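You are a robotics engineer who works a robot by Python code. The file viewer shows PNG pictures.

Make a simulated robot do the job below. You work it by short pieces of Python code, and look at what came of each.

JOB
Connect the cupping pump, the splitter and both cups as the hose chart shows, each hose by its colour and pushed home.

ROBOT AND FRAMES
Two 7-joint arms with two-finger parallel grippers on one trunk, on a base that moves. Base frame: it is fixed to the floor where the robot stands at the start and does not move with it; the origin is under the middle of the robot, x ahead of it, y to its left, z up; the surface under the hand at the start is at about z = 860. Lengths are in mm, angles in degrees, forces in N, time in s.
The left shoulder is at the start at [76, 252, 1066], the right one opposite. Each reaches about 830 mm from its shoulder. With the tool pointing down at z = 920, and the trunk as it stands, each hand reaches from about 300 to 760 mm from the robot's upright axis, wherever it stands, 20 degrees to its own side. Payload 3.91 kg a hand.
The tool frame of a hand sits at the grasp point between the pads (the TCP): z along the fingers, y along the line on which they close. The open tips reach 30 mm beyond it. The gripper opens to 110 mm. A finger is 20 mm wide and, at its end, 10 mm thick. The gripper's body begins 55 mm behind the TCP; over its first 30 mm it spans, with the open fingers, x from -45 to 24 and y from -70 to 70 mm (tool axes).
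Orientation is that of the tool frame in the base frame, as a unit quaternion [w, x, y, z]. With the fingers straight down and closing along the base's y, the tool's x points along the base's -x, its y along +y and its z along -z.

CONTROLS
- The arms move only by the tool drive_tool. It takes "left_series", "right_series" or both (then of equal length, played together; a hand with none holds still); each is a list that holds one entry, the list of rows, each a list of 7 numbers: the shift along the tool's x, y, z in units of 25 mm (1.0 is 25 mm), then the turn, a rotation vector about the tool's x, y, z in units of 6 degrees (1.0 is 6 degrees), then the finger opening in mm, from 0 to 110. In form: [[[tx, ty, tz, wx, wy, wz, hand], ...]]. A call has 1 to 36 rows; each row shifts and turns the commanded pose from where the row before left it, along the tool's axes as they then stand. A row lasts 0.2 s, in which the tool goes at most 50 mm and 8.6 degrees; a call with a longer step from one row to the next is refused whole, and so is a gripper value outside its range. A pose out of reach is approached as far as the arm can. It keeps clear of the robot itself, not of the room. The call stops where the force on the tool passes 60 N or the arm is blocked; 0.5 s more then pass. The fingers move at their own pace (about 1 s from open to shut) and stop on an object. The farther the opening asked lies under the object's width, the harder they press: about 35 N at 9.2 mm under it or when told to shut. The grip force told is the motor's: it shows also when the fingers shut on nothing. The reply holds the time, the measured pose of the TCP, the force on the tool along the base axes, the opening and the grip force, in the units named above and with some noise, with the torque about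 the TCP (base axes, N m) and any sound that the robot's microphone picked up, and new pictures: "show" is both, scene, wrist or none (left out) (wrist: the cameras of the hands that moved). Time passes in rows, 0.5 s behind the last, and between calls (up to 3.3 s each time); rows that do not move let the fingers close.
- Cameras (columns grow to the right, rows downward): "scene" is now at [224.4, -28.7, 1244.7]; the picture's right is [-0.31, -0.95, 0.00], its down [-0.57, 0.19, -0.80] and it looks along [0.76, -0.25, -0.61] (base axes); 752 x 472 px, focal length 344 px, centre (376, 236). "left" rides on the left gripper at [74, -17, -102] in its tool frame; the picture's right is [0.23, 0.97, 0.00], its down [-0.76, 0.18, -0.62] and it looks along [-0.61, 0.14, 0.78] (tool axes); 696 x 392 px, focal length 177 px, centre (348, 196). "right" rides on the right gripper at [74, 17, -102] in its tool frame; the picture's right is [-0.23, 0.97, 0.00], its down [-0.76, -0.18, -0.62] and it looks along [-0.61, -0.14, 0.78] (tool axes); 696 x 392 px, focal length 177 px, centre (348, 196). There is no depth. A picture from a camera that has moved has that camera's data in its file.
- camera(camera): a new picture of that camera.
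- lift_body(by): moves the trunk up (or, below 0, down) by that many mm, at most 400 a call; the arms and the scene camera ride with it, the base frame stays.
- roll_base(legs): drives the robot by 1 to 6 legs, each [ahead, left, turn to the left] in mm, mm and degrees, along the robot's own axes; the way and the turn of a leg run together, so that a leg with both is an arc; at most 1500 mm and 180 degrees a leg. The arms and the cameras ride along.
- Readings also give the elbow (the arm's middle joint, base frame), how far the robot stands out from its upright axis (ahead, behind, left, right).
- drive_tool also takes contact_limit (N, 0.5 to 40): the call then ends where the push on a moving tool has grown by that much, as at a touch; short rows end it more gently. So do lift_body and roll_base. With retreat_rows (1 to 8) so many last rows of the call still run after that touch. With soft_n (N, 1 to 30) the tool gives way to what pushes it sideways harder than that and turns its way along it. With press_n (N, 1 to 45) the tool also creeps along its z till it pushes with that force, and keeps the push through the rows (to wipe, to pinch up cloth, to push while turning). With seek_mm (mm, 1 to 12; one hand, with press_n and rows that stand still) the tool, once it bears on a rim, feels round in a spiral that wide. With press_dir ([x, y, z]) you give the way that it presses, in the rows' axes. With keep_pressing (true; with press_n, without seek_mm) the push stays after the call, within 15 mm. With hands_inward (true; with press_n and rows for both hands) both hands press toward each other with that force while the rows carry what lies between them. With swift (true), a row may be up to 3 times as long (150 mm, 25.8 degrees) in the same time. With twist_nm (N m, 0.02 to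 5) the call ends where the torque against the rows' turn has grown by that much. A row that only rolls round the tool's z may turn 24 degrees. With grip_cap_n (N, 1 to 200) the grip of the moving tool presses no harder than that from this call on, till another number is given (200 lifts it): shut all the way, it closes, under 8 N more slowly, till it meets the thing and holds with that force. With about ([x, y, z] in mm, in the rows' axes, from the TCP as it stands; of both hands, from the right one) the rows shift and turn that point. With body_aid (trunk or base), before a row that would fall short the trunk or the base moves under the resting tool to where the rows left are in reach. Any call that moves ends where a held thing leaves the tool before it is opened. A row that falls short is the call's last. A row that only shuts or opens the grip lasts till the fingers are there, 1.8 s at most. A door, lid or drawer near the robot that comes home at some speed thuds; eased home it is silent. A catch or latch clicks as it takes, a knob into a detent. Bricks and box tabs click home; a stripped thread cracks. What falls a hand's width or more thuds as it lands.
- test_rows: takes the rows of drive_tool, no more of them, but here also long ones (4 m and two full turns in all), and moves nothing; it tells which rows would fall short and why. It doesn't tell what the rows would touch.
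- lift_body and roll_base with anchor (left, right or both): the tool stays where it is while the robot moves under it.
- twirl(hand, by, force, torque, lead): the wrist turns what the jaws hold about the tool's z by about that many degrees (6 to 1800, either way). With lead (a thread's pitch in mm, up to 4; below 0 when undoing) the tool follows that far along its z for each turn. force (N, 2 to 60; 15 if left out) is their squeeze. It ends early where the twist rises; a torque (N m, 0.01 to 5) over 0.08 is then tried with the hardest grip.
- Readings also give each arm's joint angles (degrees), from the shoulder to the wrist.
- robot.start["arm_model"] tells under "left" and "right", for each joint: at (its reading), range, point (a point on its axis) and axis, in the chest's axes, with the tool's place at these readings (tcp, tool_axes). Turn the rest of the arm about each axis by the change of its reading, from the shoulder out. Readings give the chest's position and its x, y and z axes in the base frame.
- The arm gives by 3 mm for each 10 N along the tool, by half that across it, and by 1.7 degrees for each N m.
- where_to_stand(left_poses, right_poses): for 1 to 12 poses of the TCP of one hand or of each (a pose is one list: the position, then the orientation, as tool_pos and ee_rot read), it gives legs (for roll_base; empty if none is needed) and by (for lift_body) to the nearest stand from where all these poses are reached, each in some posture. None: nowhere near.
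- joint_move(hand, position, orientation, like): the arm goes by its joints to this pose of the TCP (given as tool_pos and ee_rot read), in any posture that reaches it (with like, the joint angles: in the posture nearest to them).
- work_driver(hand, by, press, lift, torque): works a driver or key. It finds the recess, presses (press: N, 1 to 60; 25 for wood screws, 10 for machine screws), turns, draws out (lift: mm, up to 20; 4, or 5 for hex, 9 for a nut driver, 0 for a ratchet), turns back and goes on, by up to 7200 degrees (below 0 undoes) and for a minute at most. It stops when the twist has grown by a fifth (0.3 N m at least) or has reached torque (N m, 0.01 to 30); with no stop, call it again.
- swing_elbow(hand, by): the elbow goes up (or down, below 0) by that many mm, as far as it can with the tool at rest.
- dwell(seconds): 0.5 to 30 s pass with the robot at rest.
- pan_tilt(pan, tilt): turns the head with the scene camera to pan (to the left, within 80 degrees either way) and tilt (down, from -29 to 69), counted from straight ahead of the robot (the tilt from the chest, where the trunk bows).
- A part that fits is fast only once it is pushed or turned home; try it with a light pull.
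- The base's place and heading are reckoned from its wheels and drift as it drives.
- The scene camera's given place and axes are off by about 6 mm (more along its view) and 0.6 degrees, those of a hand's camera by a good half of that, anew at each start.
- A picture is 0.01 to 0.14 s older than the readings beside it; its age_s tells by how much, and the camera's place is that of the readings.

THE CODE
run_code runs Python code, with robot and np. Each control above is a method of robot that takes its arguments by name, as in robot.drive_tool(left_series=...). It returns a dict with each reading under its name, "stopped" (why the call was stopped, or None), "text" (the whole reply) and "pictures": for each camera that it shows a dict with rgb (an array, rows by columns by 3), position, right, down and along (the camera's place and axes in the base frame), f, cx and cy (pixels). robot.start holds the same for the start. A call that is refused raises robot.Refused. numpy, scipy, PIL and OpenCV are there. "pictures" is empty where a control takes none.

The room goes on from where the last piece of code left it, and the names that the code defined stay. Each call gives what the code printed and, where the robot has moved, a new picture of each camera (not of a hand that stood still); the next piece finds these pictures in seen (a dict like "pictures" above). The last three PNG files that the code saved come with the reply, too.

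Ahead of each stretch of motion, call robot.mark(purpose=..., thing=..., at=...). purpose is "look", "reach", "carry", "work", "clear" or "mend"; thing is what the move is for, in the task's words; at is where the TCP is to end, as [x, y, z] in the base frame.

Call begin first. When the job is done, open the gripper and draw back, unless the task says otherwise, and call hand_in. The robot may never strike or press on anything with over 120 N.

Request:
begin()

```text
The code runs in /workdir/runs/start0.
t: 0.0
left_tool_pos: [391.8, 181.2, 1059.5]
left_ee_rot: [-0.002, 0.0, 1.0, -0.001]
left_wrist_force: [-0.2, 0.5, 0.4]
left_moment: [0.01, -0.01, 0.01]
left_gripper_width: 110.3
left_grip_force: 0.0
left_joint angles: [127.9, 41.1, -61.2, 120.1, 112.0, -115.2, 85.1]
left_elbow: [340.6, 450.6, 1110.9]
right_tool_pos: [400.0, -166.5, 999.1]
right_ee_rot: [0.001, 0.0, 1.0, 0.0]
right_wrist_force: [-0.2, -0.2, -0.7]
right_moment: [-0.02, 0.0, -0.01]
right_gripper_width: 109.8
right_grip_force: 0.2
right_joint angles: [116.0, 38.6, -59.0, 123.7, -78.2, 115.2, -93.5]
right_elbow: [353.1, -438.8, 1052.4]
trunk travel left (down, up): [-329.0, 185.0]
robot x, y, heading: [0.4, -1.4, -0.1]
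stands out: [450.0, 311.0, 526.0, 515.0]
chest position: [59.0, 0.6, 1075.9]
chest axes: [[0.8478, 0.0, -0.5303], [0.0, 1.0, 0.0], [0.5303, 0.0, 0.8478]]
head pan, tilt: [-18.3, 37.2]
at 0 s; pictures: scene, right, left
```

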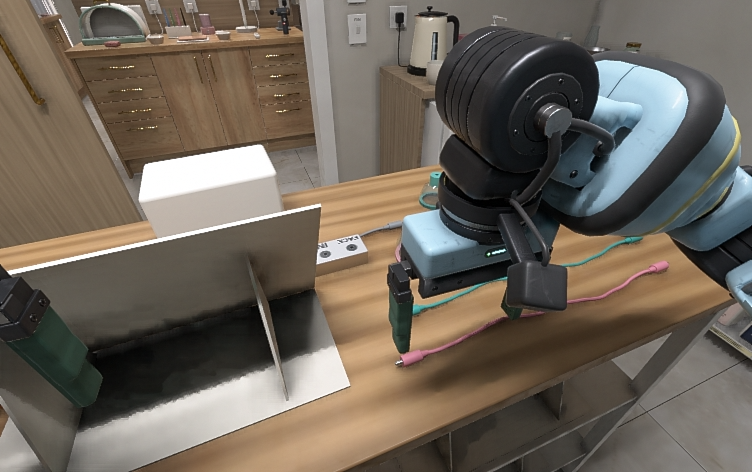

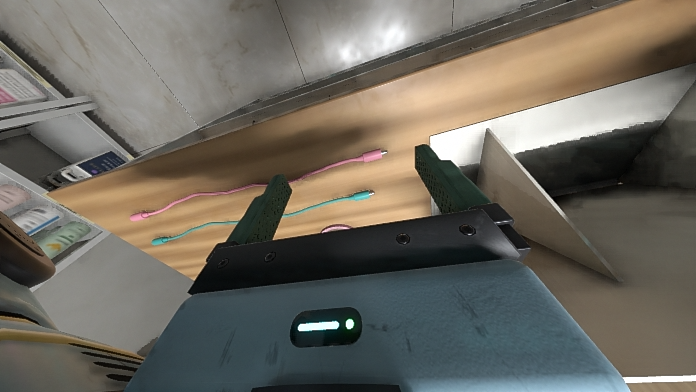

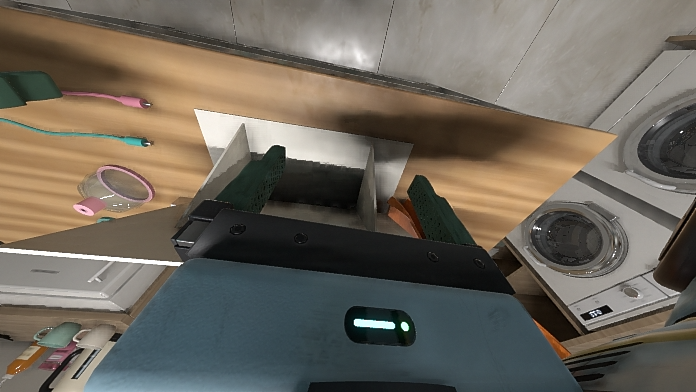

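```python
from PIL import Image
import numpy as np, json
print(robot.start.keys())
print(json.dumps(robot.start['arm_model'],default=lambda o:np.asarray(o).tolist()))
def save(p,name,scale=2,box=None):
    im=Image.fromarray(np.asarray(p['rgb']).astype(np.uint8))
    if box: im=im.crop(box)
    im=im.resize((int(im.width*scale),int(im.height*scale)),Image.LANCZOS)
    im.save(name)
P0=robot.start['pictures']
for k,p in P0.items():
    print(k,{a:(np.round(b,3).tolist() if a!='rgb' else None) for a,b in p.items()})
    save(p,f'{k}.png',2.4)
```

```text
dict_keys(['stopped', 'text', 't', 'left_tool_pos', 'left_ee_rot', 'left_wrist_force', 'left_moment', 'left_gripper_width', 'left_grip_force', 'left_joint angles', 'left_elbow', 'right_tool_pos', 'right_ee_rot', 'right_wrist_force', 'right_moment', 'right_gripper_width', 'right_grip_force', 'right_joint angles', 'right_elbow', 'trunk travel left (down, up)', 'robot x, y, heading', 'stands out', 'chest position', 'chest axes', 'head pan, tilt', 'pictures', 'arm_model'])
{"left": {"at": [127.92, 41.1, -61.2, 120.14, 111.98, -115.17, 85.12], "range": [[-66.0, 170.0], [-23.0, 147.0], [-147.0, 147.0], [2.0, 144.0], [-164.0, 164.0], [-115.0, 115.0], [-172.0, 172.0]], "point": [[20.0, 182.0, 0.0], [20.0, 252.0, 0.0], [79.4, 317.6, 46.2], [222.6, 451.0, 176.1], [224.5, 369.5, 238.7], [190.8, 181.3, 322.8], [219.9, 181.2, 276.1]], "axis": [[0.0, -1.0, 0.0], [-0.6145, 0.0, 0.7889], [-0.5945, -0.6574, -0.463], [0.7884, -0.363, -0.4967], [0.1614, 0.9011, -0.4024], [-0.8456, -0.0839, -0.5272], [-0.5292, 0.0018, 0.8485]], "slides": [false, false, false, false, false, false, false], "tcp": [291.4, 180.9, 161.6], "tool_axes": [[-0.8485, 0.0011, -0.5292], [0.0019, 1.0, -0.0009], [0.5292, -0.0018, -0.8485]]}, "right": {"at": [116.03, 38.55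, -59.0, 123.74, -78.21, 115.16, -93.47], "range": [[-66.0, 170.0], [-23.0, 147.0], [-147.0, 147.0], [2.0, 144.0], [-164.0, 164.0], [-115.0, 115.0], [-172.0, 172.0]], "point": [[20.0, -182.0, 0.0], [20.0, -252.0, 0.0], [90.2, -314.2, 34.3], [261.5, -439.3, 135.1], [265.7, -354.9, 193.6], [228.2, -166.1, 274.9], [257.4, -166.1, 228.2]], "axis": [[0.0, -1.0, 0.0], [0.4388, 0.0, -0.8986], [0.7027, -0.6232, 0.3431], [-0.6646, -0.4028, 0.6294], [-0.1791, 0.9036, 0.3892], [-0.846, 0.0606, -0.5298], [0.5307, -0.0003, -0.8475]], "slides": [false, false, false, false, false, false, false], "tcp": [329.1, -166.2, 113.8], "tool_axes": [[-0.8475, 0.0001, -0.5307], [0.0002, 1.0, -0.0002], [0.5307, -0.0003, -0.8475]]}}
scene {'position': [224.4, -28.7, 1244.7], 'right': [-0.314, -0.949, 0.0], 'down': [-0.574, 0.19, -0.796], 'along': [0.756, -0.25, -0.605], 'f': 343.6, 'cx': 376.0, 'cy': 236.0, 'age_s': 0.103, 'rgb': None}
right {'position': [323.6, -149.7, 1099.5], 'right': [0.228, 0.974, 0.001], 'down': [0.761, -0.179, 0.623], 'along': [0.607, -0.142, -0.782], 'f': 176.8, 'cx': 348.0, 'cy': 196.0, 'age_s': 0.108, 'rgb': None}
left {'position': [319.6, 163.6, 1160.4], 'right': [-0.227, 0.974, -0.002], 'down': [0.762, 0.179, 0.622], 'along': [0.606, 0.14, -0.783], 'f': 176.8, 'cx': 348.0, 'cy': 196.0, 'age_s': 0.137, 'rgb': None}
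at 0 s; pictures: scene.png, right.png, left.png
```

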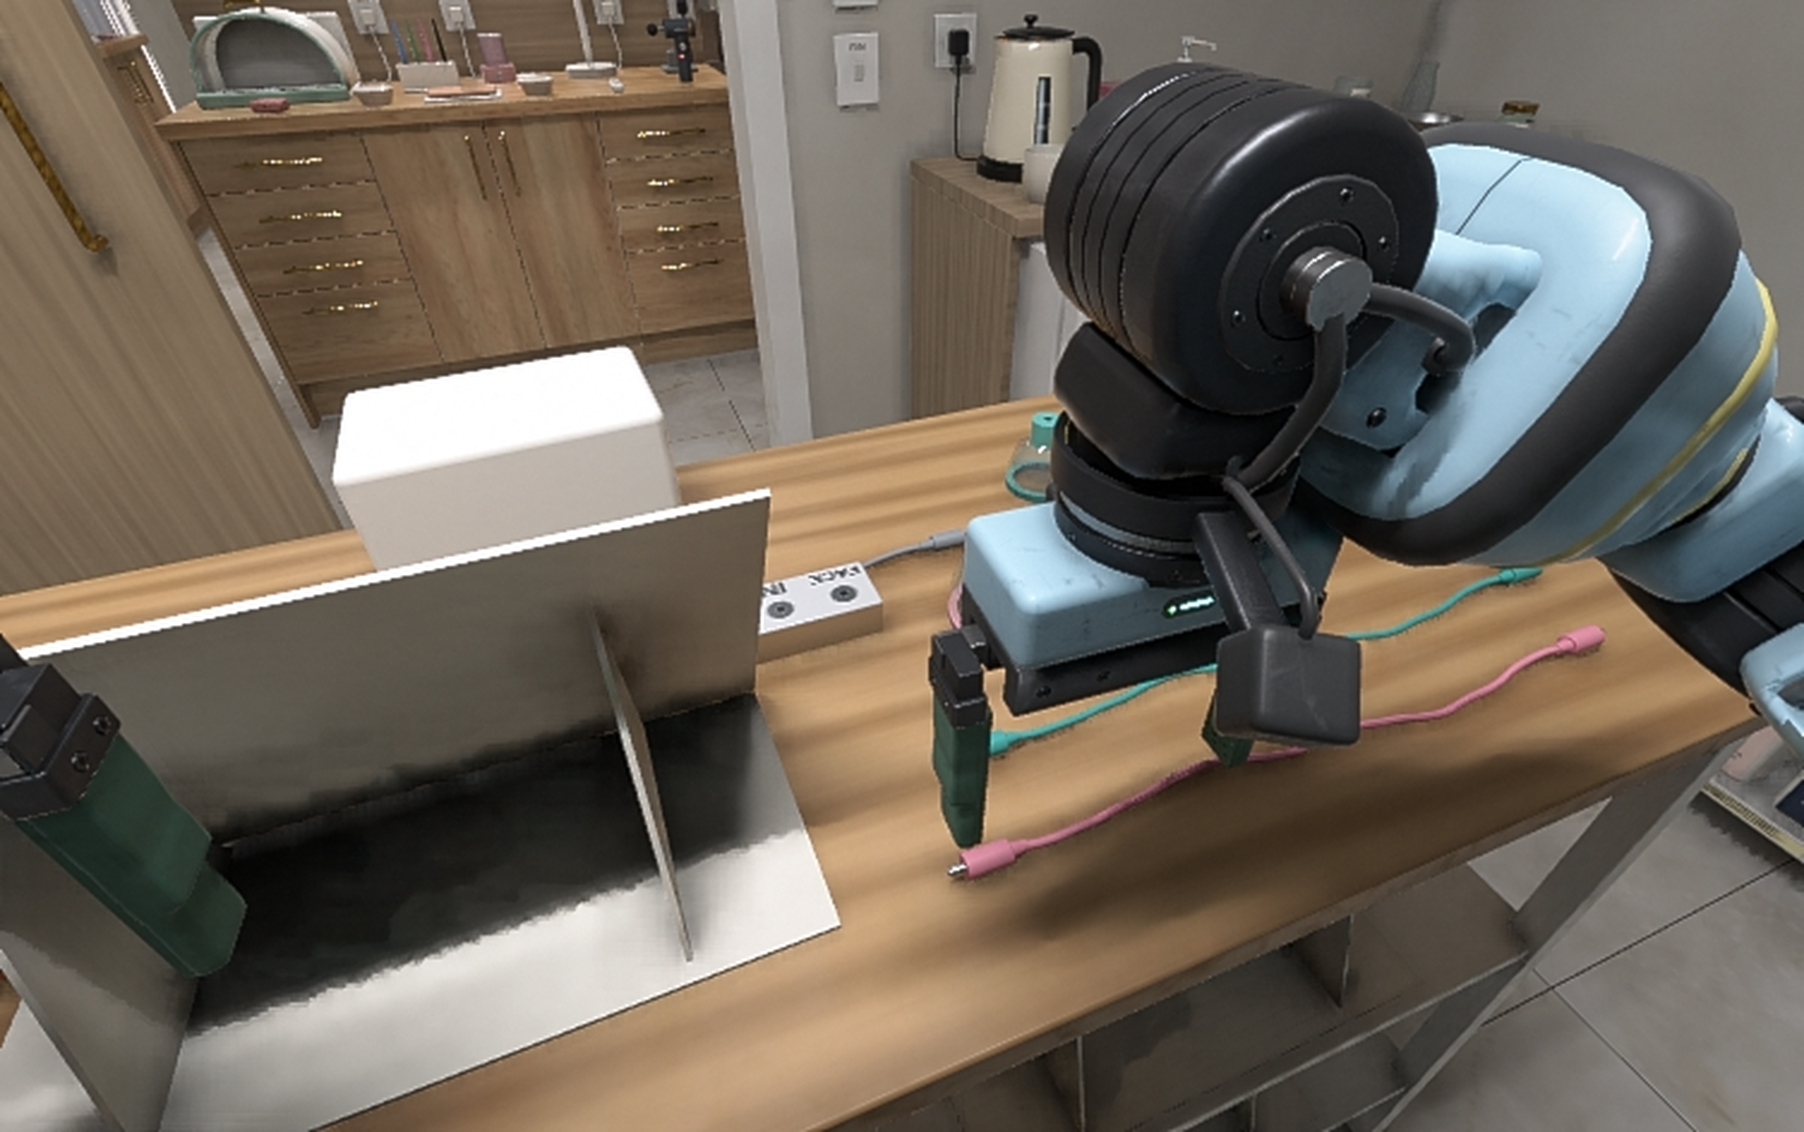

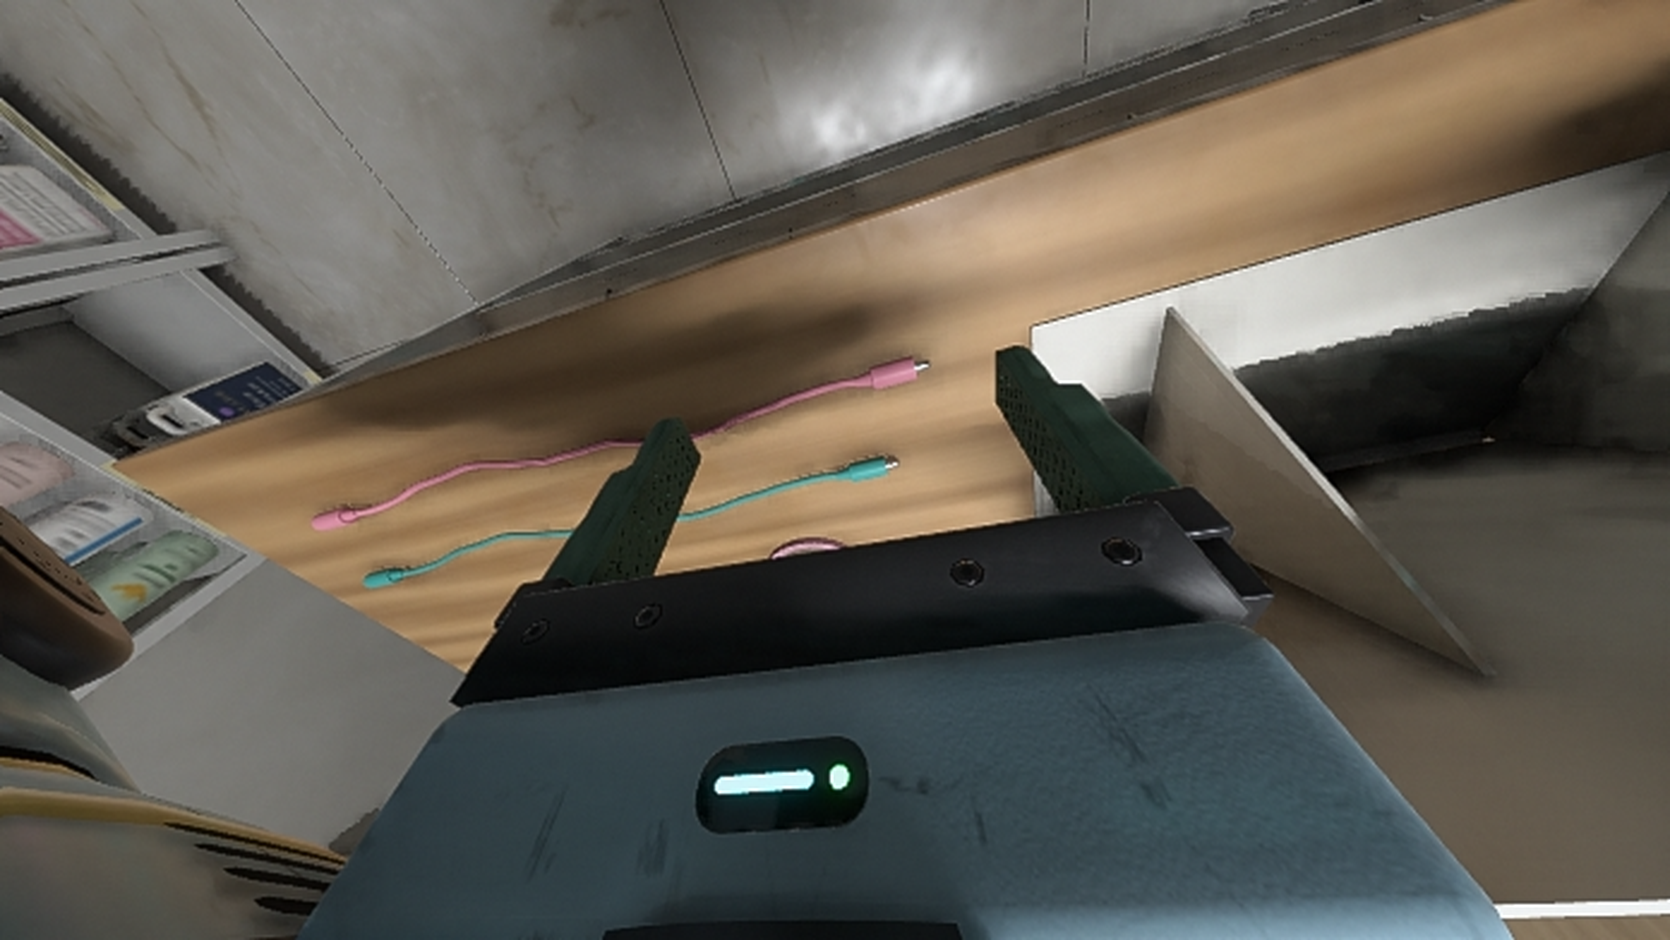

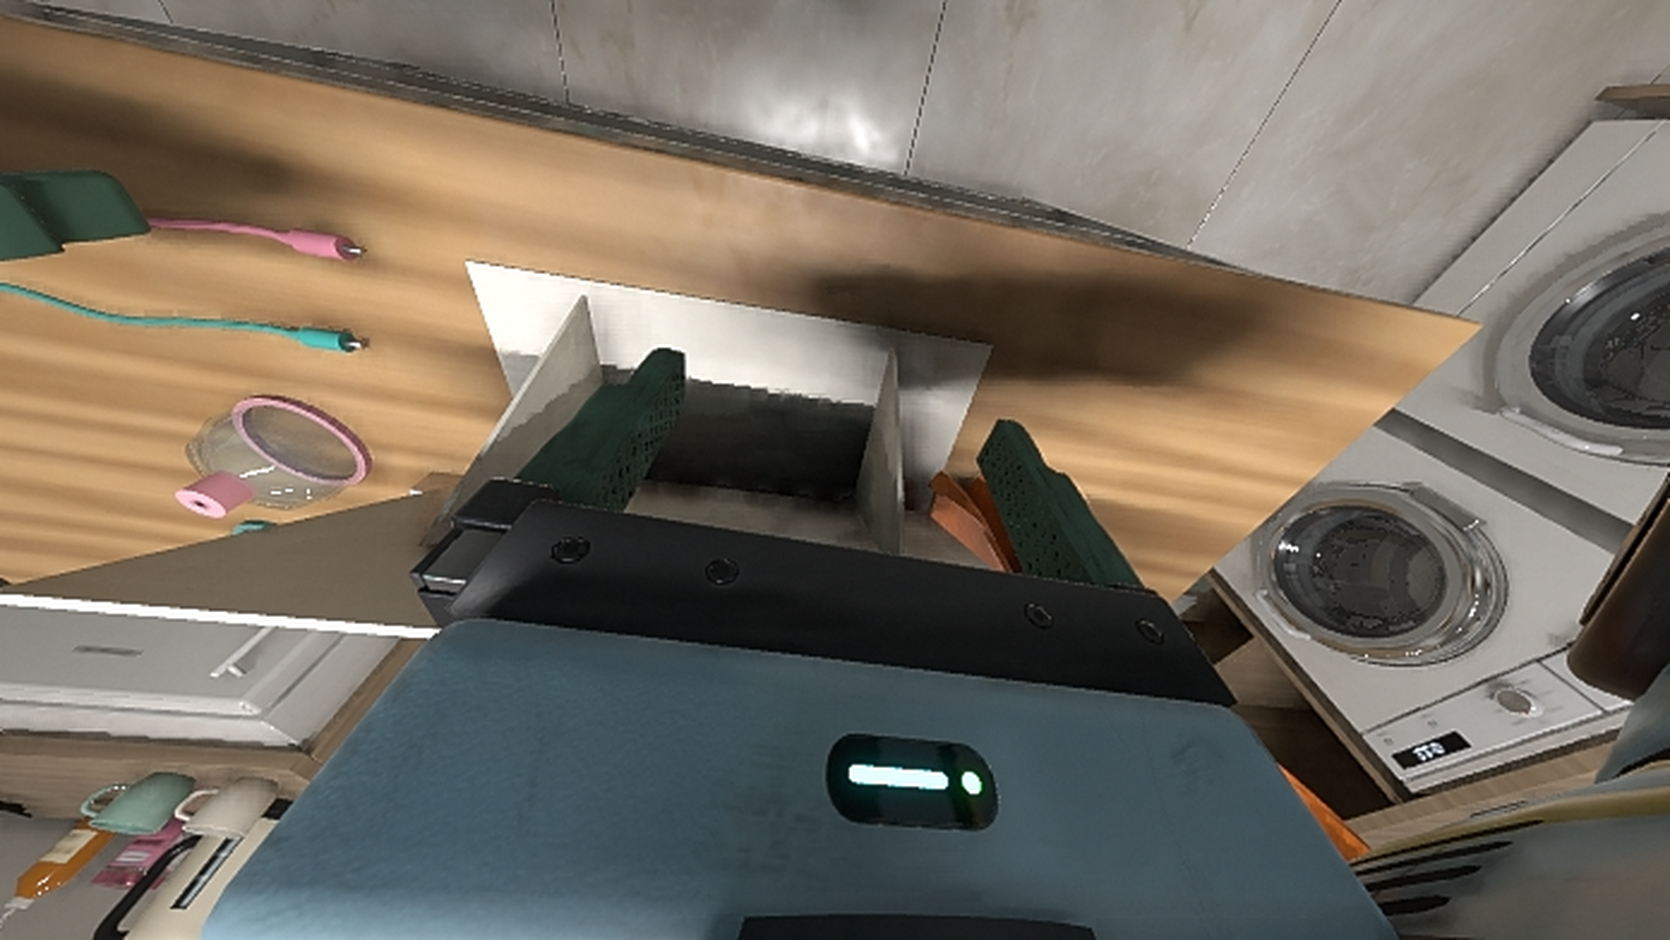

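```python
robot.mark(purpose="look",thing="hose chart and the way round the table",at=[400,-166,999])
r=robot.pan_tilt(pan=40,tilt=25)
P1=r['pictures']['scene']
save(P1,'a.png',2)
print(r['text'])
```

```text
t: 1.7
left_tool_pos: [391.8, 181.2, 1059.5]
left_ee_rot: [-0.002, 0.0, 1.0, -0.001]
left_wrist_force: [0.5, -0.4, 0.3]
left_moment: [-0.01, 0.01, 0.01]
left_gripper_width: 110.3
left_grip_force: 0.1
left_joint angles: [127.9, 41.1, -61.2, 120.1, 112.0, -115.2, 85.1]
left_elbow: [340.6, 450.6, 1110.9]
right_tool_pos: [400.0, -166.5, 999.1]
right_ee_rot: [0.001, 0.0, 1.0, 0.0]
right_wrist_force: [0.0, 0.8, -0.2]
right_moment: [-0.04, 0.02, 0.02]
right_gripper_width: 109.8
right_grip_force: 0.1
right_joint angles: [116.0, 38.6, -59.0, 123.7, -78.2, 115.2, -93.5]
right_elbow: [353.1, -438.8, 1052.4]
trunk travel left (down, up): [-329.0, 185.0]
robot x, y, heading: [0.4, -1.4, -0.1]
stands out: [450.0, 311.0, 526.0, 515.0]
chest position: [59.0, 0.6, 1075.9]
chest axes: [[0.8478, 0.0, -0.5303], [0.0, 1.0, 0.0], [0.5303, 0.0, 0.8478]]
head pan, tilt: [40.1, 24.9]
at 2 s; pictures: scene, a.png
```

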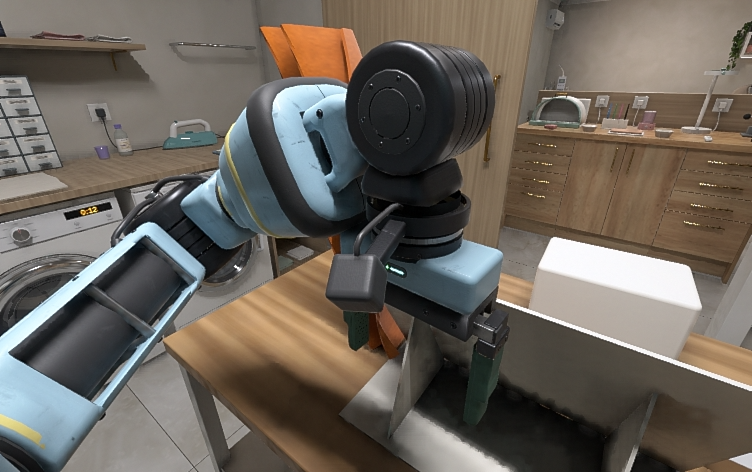

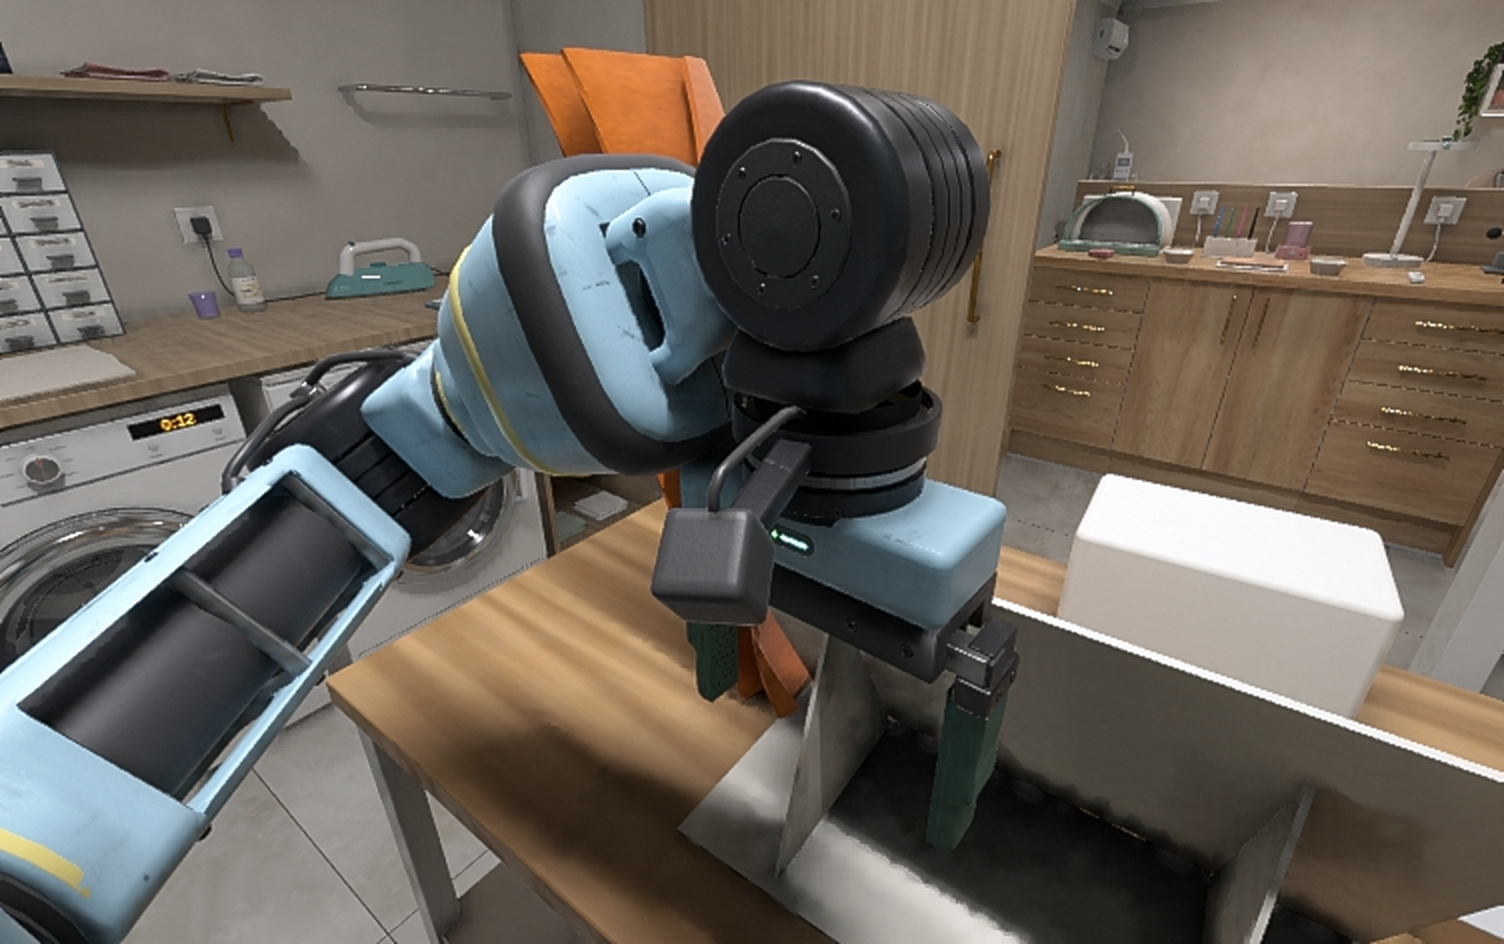

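```python
def ray(p,u,v):
    d=np.array(p['along'],float)+np.array(p['right'])*(u-p['cx'])/p['f']+np.array(p['down'])*(v-p['cy'])/p['f']
    return np.array(p['position'],float),d/np.linalg.norm(d)
def onz(p,u,v,z=860):
    o,d=ray(p,u,v); return o+d*(z-o[2])/d[2]
def proj(p,X):
    X=np.array(X,float)-np.array(p['position'])
    z=X@np.array(p['along'])
    return np.array([p['cx']+p['f']*(X@np.array(p['right']))/z,p['cy']+p['f']*(X@np.array(p['down']))/z])
def tri(obs):
    A=np.zeros((3,3));b=np.zeros(3)
    rs=[ray(*o) for o in obs]
    for o,d in rs:
        M=np.eye(3)-np.outer(d,d);A+=M;b+=M@o
    X=np.linalg.solve(A,b)
    return X,[round(float(np.linalg.norm(np.cross(X-o,d))),1) for o,d in rs]
np.set_printoptions(precision=1,suppress=True)
S,R_,L_=P0['scene'],P0['right'],P0['left']
k=2.4
print('plate corner',tri([(S,840/k,925/k),(R_,1031/k,326/k),(L_,467/k,261/k)]))
print('pink tip',tri([(S,949/k,873/k),(R_,929/k,365/k),(L_,364/k,251/k)]))
print('teal tip',tri([(R_,899/k,463/k),(L_,366/k,345/k)]))
print('plate corner L',tri([(P1,679/2,829/2),(L_,992/k,346/k)]))
print('table corner L',tri([(P1,327/2,680/2),(L_,1482/k,323/k)]))
for n,(u,v) in dict(far1=(0,597),far2=(680,467),far3=(1050,398),near1=(900,1070),near2=(1750,718),pinkend=(1600,635),tealend=(1540,572),split=(882,628),greyc=(940,542),tealcup=(1035,480),chartbase=(757,692)).items():
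    print(n,onz(S,u/k,v/k))
print('table R corner',onz(R_,113/k,465/k),onz(R_,470/k,670/k))
print('table L far',onz(P1,660/2,503/2))
print('pink cup',onz(L_,301/k,440/k))
for n,(u,v) in dict(wall=(790,440),cab=(320,428),cab2=(755,345),wallL=(345,530)).items(): print(n,onz(S,u/k,v/k,0))
for n,(u,v) in dict(wm=(285,728),cabL=(1005,455),cabR=(1450,565)).items(): print(n,onz(P1,u/2,v/2,0))
print('pump top',[tri([(S,a[0]/k,a[1]/k),(P1,b[0]/2,b[1]/2)]) for a,b in [((348,393),(1104,474)),((628,347),(1376,528)),((661,415),(1402,616)),((334,484),(1076,535))]])
```

```text
plate corner (array([438.4, -62.1, 855.3]), [6.1, 4.6, 3.1])
pink tip (array([ 446.5, -122.7,  858.6]), [6.0, 4.1, 2.6])
teal tip (array([ 517.5, -147.4,  856.4]), [1.0, 1.0])
plate corner L (array([406.1, 288.6, 884.8]), [2.9, 2.9])
table corner L (array([318.4, 585.6, 890.7]), [0.7, 0.7])
far1 [878.1 453.4 860. ]
far2 [911.7 -41.8 860. ]
far3 [ 934.2 -427.8  860. ]
near1 [367.4 -75.  860. ]
near2 [ 391.7 -638.4  860. ]
pinkend [ 477.6 -623.2  860. ]
tealend [ 544.9 -648.   860. ]
split [ 641.5 -151.8  860. ]
greyc [ 726.  -226.7  860. ]
tealcup [ 788.6 -340.5  860. ]
chartbase [607.6 -57.3 860. ]
table R corner [ 387.  -693.7  860. ] [ 700.  -670.4  860. ]
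table L far [731.5 652.4 860. ]
pink cup [ 624.4 -236.2  860. ]
wall [2508.4 -415.6    0. ]
cab [3059.7  995.4    0. ]
cab2 [3296.4 -447.9    0. ]
wallL [2394.   807.1    0. ]
wm [ 439.3 1732.3    0. ]
cabL [3186.3 1039.6    0. ]
cabR [3241.7 -473.2    0. ]
pump top [(array([935.9, 198.1, 961.5]), [2.9, 2.9]), (array([970.2, -18.1, 960. ]), [4.6, 4.6]), (array([814.8, -33.6, 963.4]), [2.8, 2.8]), (array([786.6, 180.6, 961.5]), [3.4, 3.4])]
at 2 s; pictures: none, as the robot has not moved
```

```python
r=robot.pan_tilt(pan=-65,tilt=25)
P2=r['pictures']['scene']
save(P2,'a.png',2)
print({a:(np.round(b,3).tolist() if a!='rgb' else None) for a,b in P2.items()})
```

```text
{'position': [178.7, -88.3, 1264.9], 'right': [-0.907, -0.422, 0.0], 'down': [-0.178, 0.383, -0.906], 'along': [0.382, -0.822, -0.423], 'f': 343.6, 'cx': 376.0, 'cy': 236.0, 'age_s': 0.105, 'rgb': None}
at 4 s; pictures: scene, a.png
```

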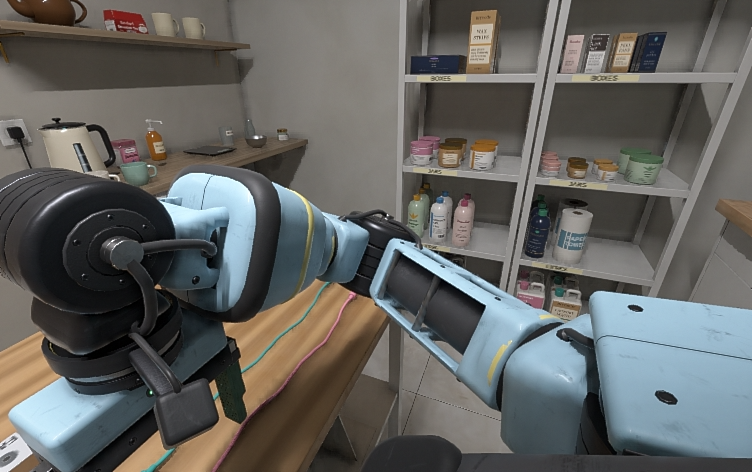

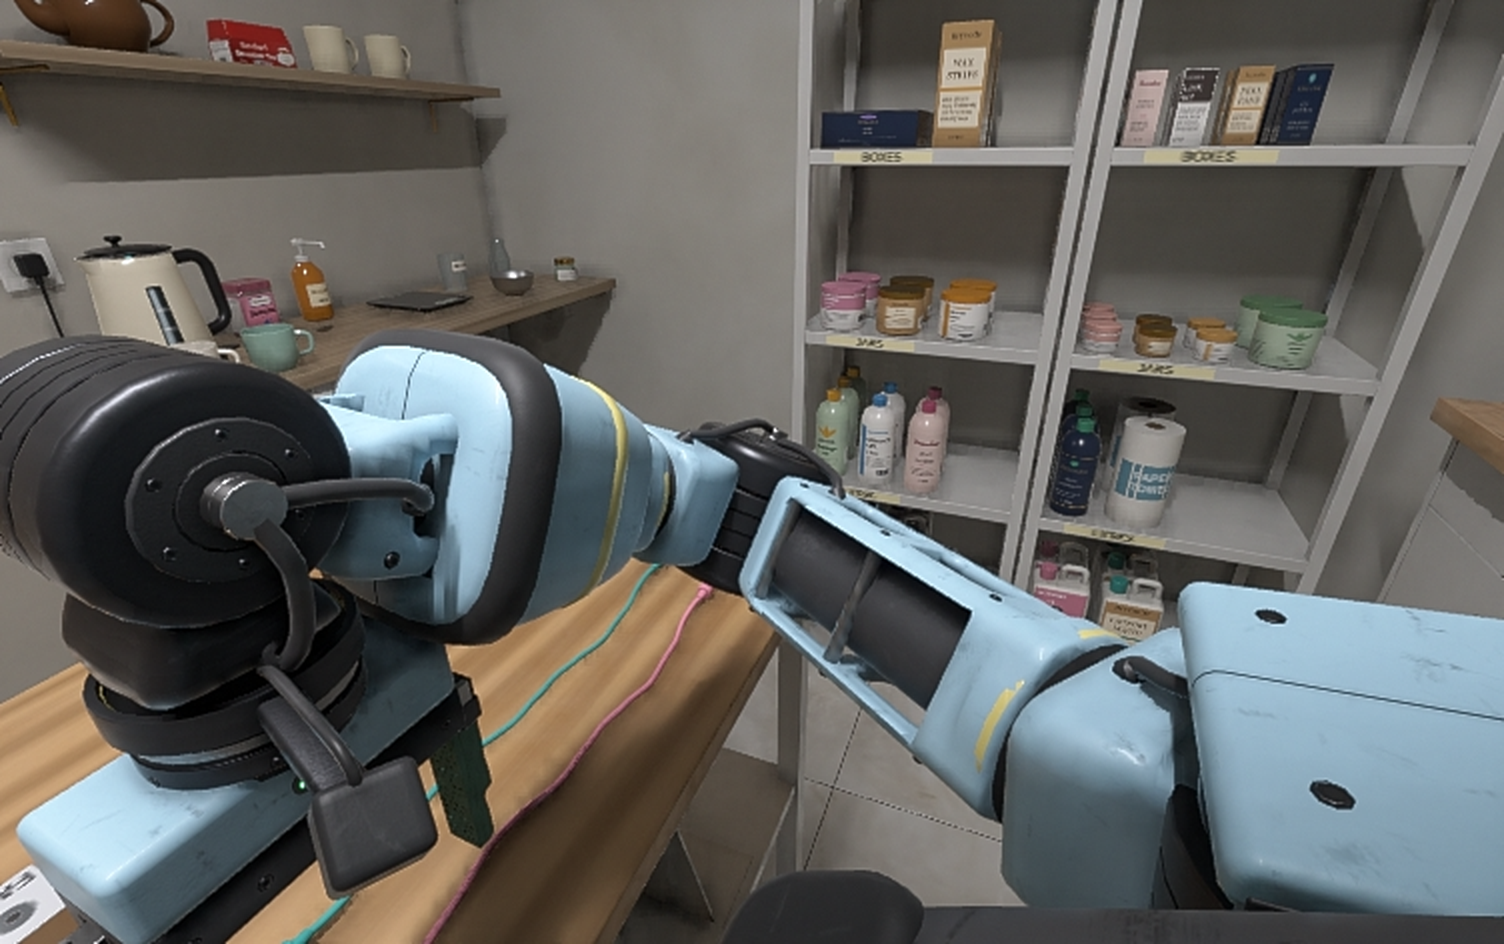

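```python
print('kettle knob',tri([(S,1031/k,19/k),(P2,113/2,240/2)]))
print('jar',tri([(S,1519/k,106/k),(P2,565/2,261/2)]))
print('plug',tri([(S,959/k,42/k),(P2,30/2,266/2)]))
print('mug',tri([(L_,145/k,803/k),(P2,268/2,347/2)]))
print('soap',tri([(L_,60/k,865/k),(P2,312/2,292/2)]))
print('shelf bottle green',tri([(R_,150/k,575/k),(P2,830/2,435/2)]))
print('shelf bottle white',tri([(R_,85/k,530/k),(P2,877/2,445/2)]))
print('shelf corner',tri([(R_,262/k,552/k),(P2,803/2,480/2)]))
print('shelf foot?',onz(R_,327/k,362/k,0),onz(R_,232/k,245/k,0))
for z in (880,900,920):
    print(z,'counter',onz(S,912/k,160/k,z),onz(S,1020/k,222/k,z),onz(P2,614/2,281/2,z),onz(P2,1436/2,400/2,z))
    print('  left counter',onz(P1,0,405/2,z),onz(P1,430/2,325/2,z))
print('table corner L',onz(P1,327/2,680/2),onz(L_,1482/k,323/k),onz(L_,1180/k,595/k))
print('wm foot',onz(L_,1413/k,302/k,0),onz(L_,1590/k,120/k,0))
print('orange base',onz(P1,785/2,715/2),onz(P1,740/2,695/2),onz(L_,938/k,475/k))
print('chart top corner',tri([(S,769/k,490/k),(L_,-20/k,596/k)]))
o,d=ray(S,769/k,490/k);print([o+d*(x-o[0])/d[0] for x in (540,560,580,600)])
o,d=ray(P1,625/2,50/2);print([o+d*(x-o[0])/d[0] for x in (560,600,640)])
```

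```text
kettle knob (array([1731.6, -759.6, 1131.2]), [7.9, 7.9])
jar (array([ 1771.1, -1999.3,   939. ]), [11.0, 11.0])
plug (array([1849.1, -678. , 1090.9]), [8.3, 8.3])
mug (array([1567.9, -871.6,  926.6]), [1.6, 1.6])
soap (array([ 1910.2, -1199.1,   961.4]), [14.9, 14.9])
shelf bottle green (array([  763. , -1918.9,   481.2]), [17.8, 17.8])
shelf bottle white (array([  641. , -2012.6,   431.4]), [20.5, 20.5])
shelf corner (array([  887.5, -2022.4,   272.3]), [6.9, 6.9])
shelf foot? [  486.5 -1622.9     0. ] [  203.8 -1562.      0. ]
880 counter [1997.9 -637.4  880. ] [1495.9 -650.9  880. ] [ 1562.9 -1990.4   880. ] [ -410.4 -1594.1   880. ]
  left counter [ 236.7 1734.3  880. ] [ 992.  1752.8  880. ]
900 counter [1900.7 -604.   900. ] [1426.1 -616.8  900. ] [ 1491.  -1891.5   900. ] [ -379.8 -1515.8   900. ]
  left counter [ 235.4 1647.4  900. ] [ 951.5 1665.   900. ]
920 counter [1803.4 -570.6  920. ] [1356.4 -582.7  920. ] [ 1419.1 -1792.7   920. ] [ -349.2 -1437.6   920. ]
  left counter [ 234.1 1560.6  920. ] [ 911.  1577.2  920. ]
table corner L [327.5 629.7 860. ] [318.1 632.3 860. ] [641.9 655.1 860. ]
wm foot [ 313.1 1732.4    0. ] [ -62.1 1703.6    0. ]
orange base [545.4 308.6 860. ] [539.1 350.5 860. ] [536.  309.9 860. ]
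chart top corner (array([ 484.9,  -63.4, 1083.9]), [0.2, 0.2])
[array([ 540. ,  -70.7, 1049.6]), array([ 560. ,  -73.4, 1037.3]), array([ 580. ,  -76.1, 1024.9]), array([ 600. ,  -78.7, 1012.5])]
[array([ 560. ,  463.7, 1325.7]), array([ 600. ,  509.9, 1332.7]), array([ 640. ,  556. , 1339.7])]
at 4 s; pictures: none, as the robot has not moved
```

```python
robot.mark(purpose="look",thing="pump, splitter and cups",at=[408,-386,999])
r=robot.pan_tilt(pan=3,tilt=35)
P3=r['pictures']['scene']
r=robot.roll_base(legs=[[8,-220,0]])
print(r['text'])
P4=r['pictures']['scene']
save(P3,'a.png',2.4);save(P4,'b.png',2.4)
```

```text
t: 8.3
left_tool_pos: [401.8, -38.8, 1058.9]
left_ee_rot: [0.0, 0.003, 1.0, -0.001]
left_wrist_force: [0.0, 0.2, 0.4]
left_moment: [-0.01, 0.0, 0.0]
left_gripper_width: 110.3
left_grip_force: 0.1
left_joint angles: [127.9, 41.1, -61.2, 120.1, 112.0, -115.2, 85.1]
left_elbow: [351.5, 231.3, 1105.1]
right_tool_pos: [406.1, -386.4, 997.6]
right_ee_rot: [0.0, 0.004, 1.0, 0.0]
right_wrist_force: [-0.3, -0.3, 0.1]
right_moment: [0.0, 0.03, 0.01]
right_gripper_width: 109.8
right_grip_force: 0.1
right_joint angles: [116.0, 38.6, -59.0, 123.7, -78.2, 115.1, -93.5]
right_elbow: [357.1, -658.8, 1053.4]
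trunk travel left (down, up): [-329.0, 185.0]
robot x, y, heading: [8.4, -217.2, -0.5]
stands out: [450.0, 311.0, 527.0, 514.0]
chest position: [67.5, -217.3, 1076.3]
chest axes: [[0.8478, -0.0059, -0.5303], [0.0065, 1.0, -0.0007], [0.5303, -0.0029, 0.8478]]
head pan, tilt: [3.0, 35.0]
at 8 s; pictures: scene, right, left, a.png, b.png
```

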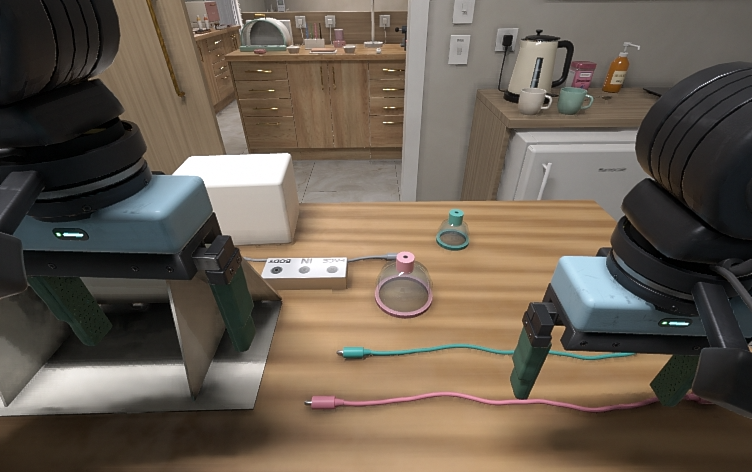

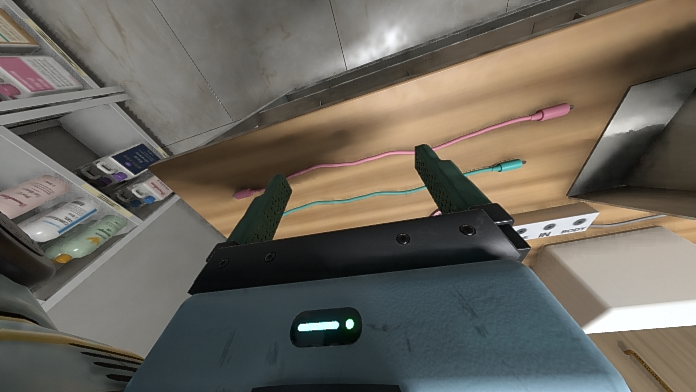

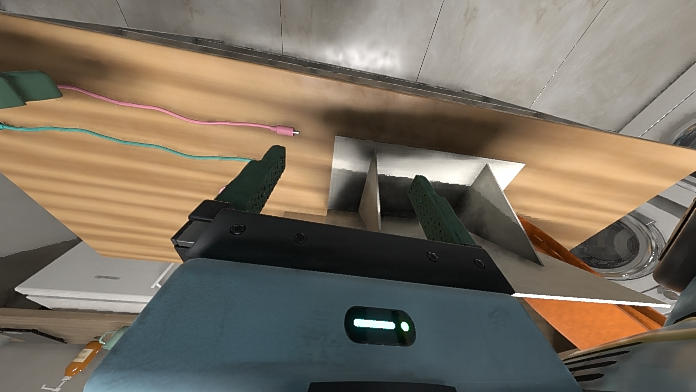

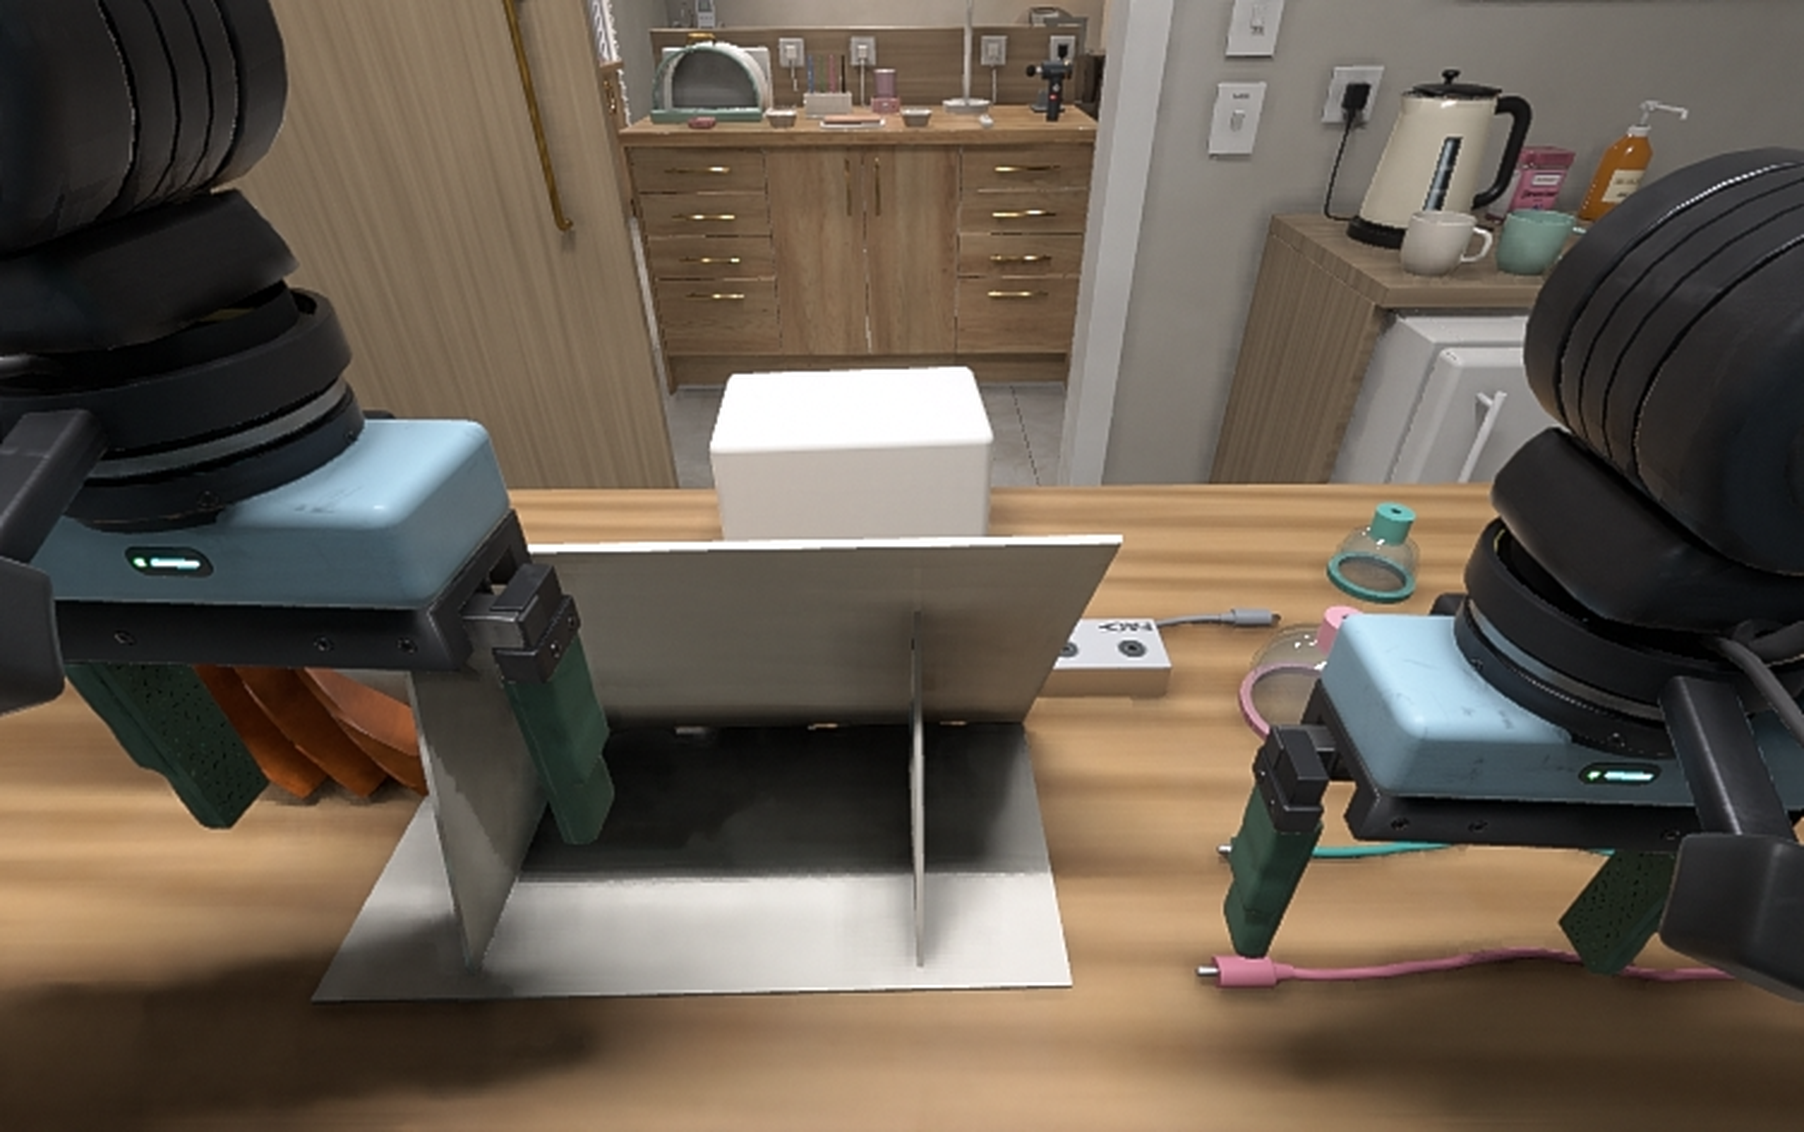

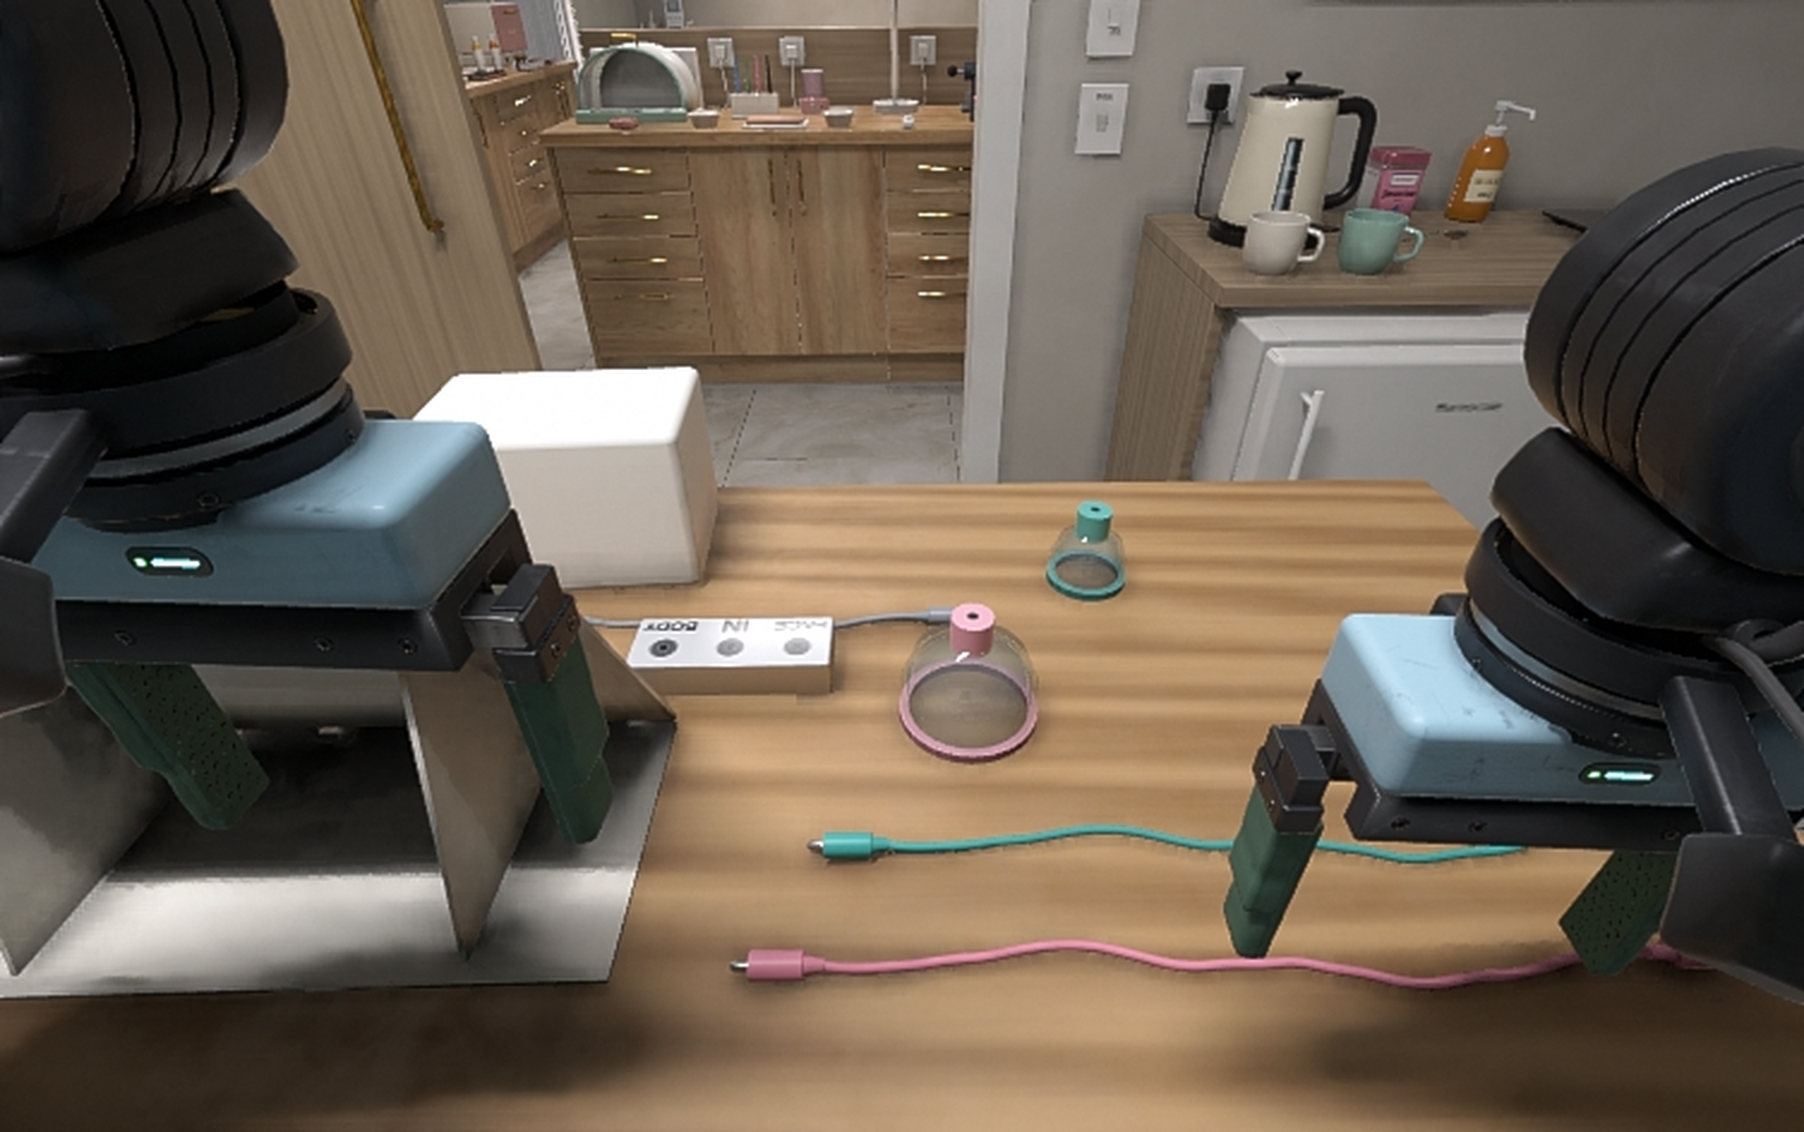

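```python
R4,L4=seen['right'],seen['left']
pairs=dict(
 plate_nr=((1071,987),(609,980)), chart_base=((1026,723),(676,720)),
 pinktip=((1196,971),(730,966)), tealtip=((1217,851),(808,847)),
 tealhole=((1396,510),(1095,509)), face=((1132,648),(797,647)), inn=((1066,649),(729,647)),
 sp_nr_top=((1171,667),(830,664)), sp_nr_bot=((1166,696),(831,692)), sp_fr_top=((1155,620),(832,618)),
 box_fr=((971,368),(696,367)), box_nr=((990,438),(676,438)), box_fl=((731,375),(456,377)),
 handle=((566,226),(435,226)), counter=((1382,290),(1222,290)), counter2=((1272,216),(1144,214)),knob=((1451,75),(1293,76)))
for n,(a,b) in pairs.items(): print(n,tri([(P3,a[0]/k,a[1]/k),(P4,b[0]/k,b[1]/k)]))
print('chart top',tri([(P3,1122/k,538/k),(S,769/k,490/k),(L_,-20/k,596/k)]))
print('box base',onz(P4,700/k,582/k),'far corner',onz(P4,1427/k,481/k))
save(R4,'a.png',5,(450,130,696,392));save(L4,'b.png',4,(400,100,696,392));save(P4,'c.png',6,(230,190,490,330))
```

```text
plate_nr (array([440.9, -64.1, 860.9]), [0.4, 0.4])
chart_base (array([603.1, -53.5, 869.9]), [0.1, 0.1])
pinktip (array([ 446.4, -122.2,  869.5]), [0.1, 0.1])
tealtip (array([ 514.7, -149.7,  868.4]), [0.2, 0.2])
tealhole (array([ 772.3, -332.2,  932.3]), [0.6, 0.6])
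face (array([ 652.2, -124.6,  892.1]), [0.6, 0.6])
inn (array([647. , -80.5, 894.2]), [0.2, 0.2])
sp_nr_top (array([ 639.4, -147.8,  888.7]), [0.0, 0.0])
sp_nr_bot (array([ 635.8, -147.8,  866.9]), [0.3, 0.3])
sp_fr_top (array([ 680.4, -144.6,  894.4]), [0.2, 0.2])
box_fr (array([870. , -17. , 997.9]), [0.1, 0.1])
box_nr (array([760.8, -29. , 988.9]), [0.5, 0.5])
box_fl (array([855.5, 176.2, 992.6]), [1.1, 1.1])
handle (array([1720. ,  672.1,  909.7]), [0.1, 0.1])
counter (array([1454.1, -615.7,  896.7]), [0.7, 0.7])
counter2 (array([1835.4, -574.5,  916.9]), [1.2, 1.2])
knob (array([1665.1, -720. , 1145.8]), [0.7, 0.7])
chart top (array([ 484.8,  -62.5, 1084.5]), [1.4, 1.0, 0.4])
box base [763.9 -27.2 860. ] far corner [ 961.  -687.1  860. ]
at 8 s; pictures: a.png, b.png, c.png
```

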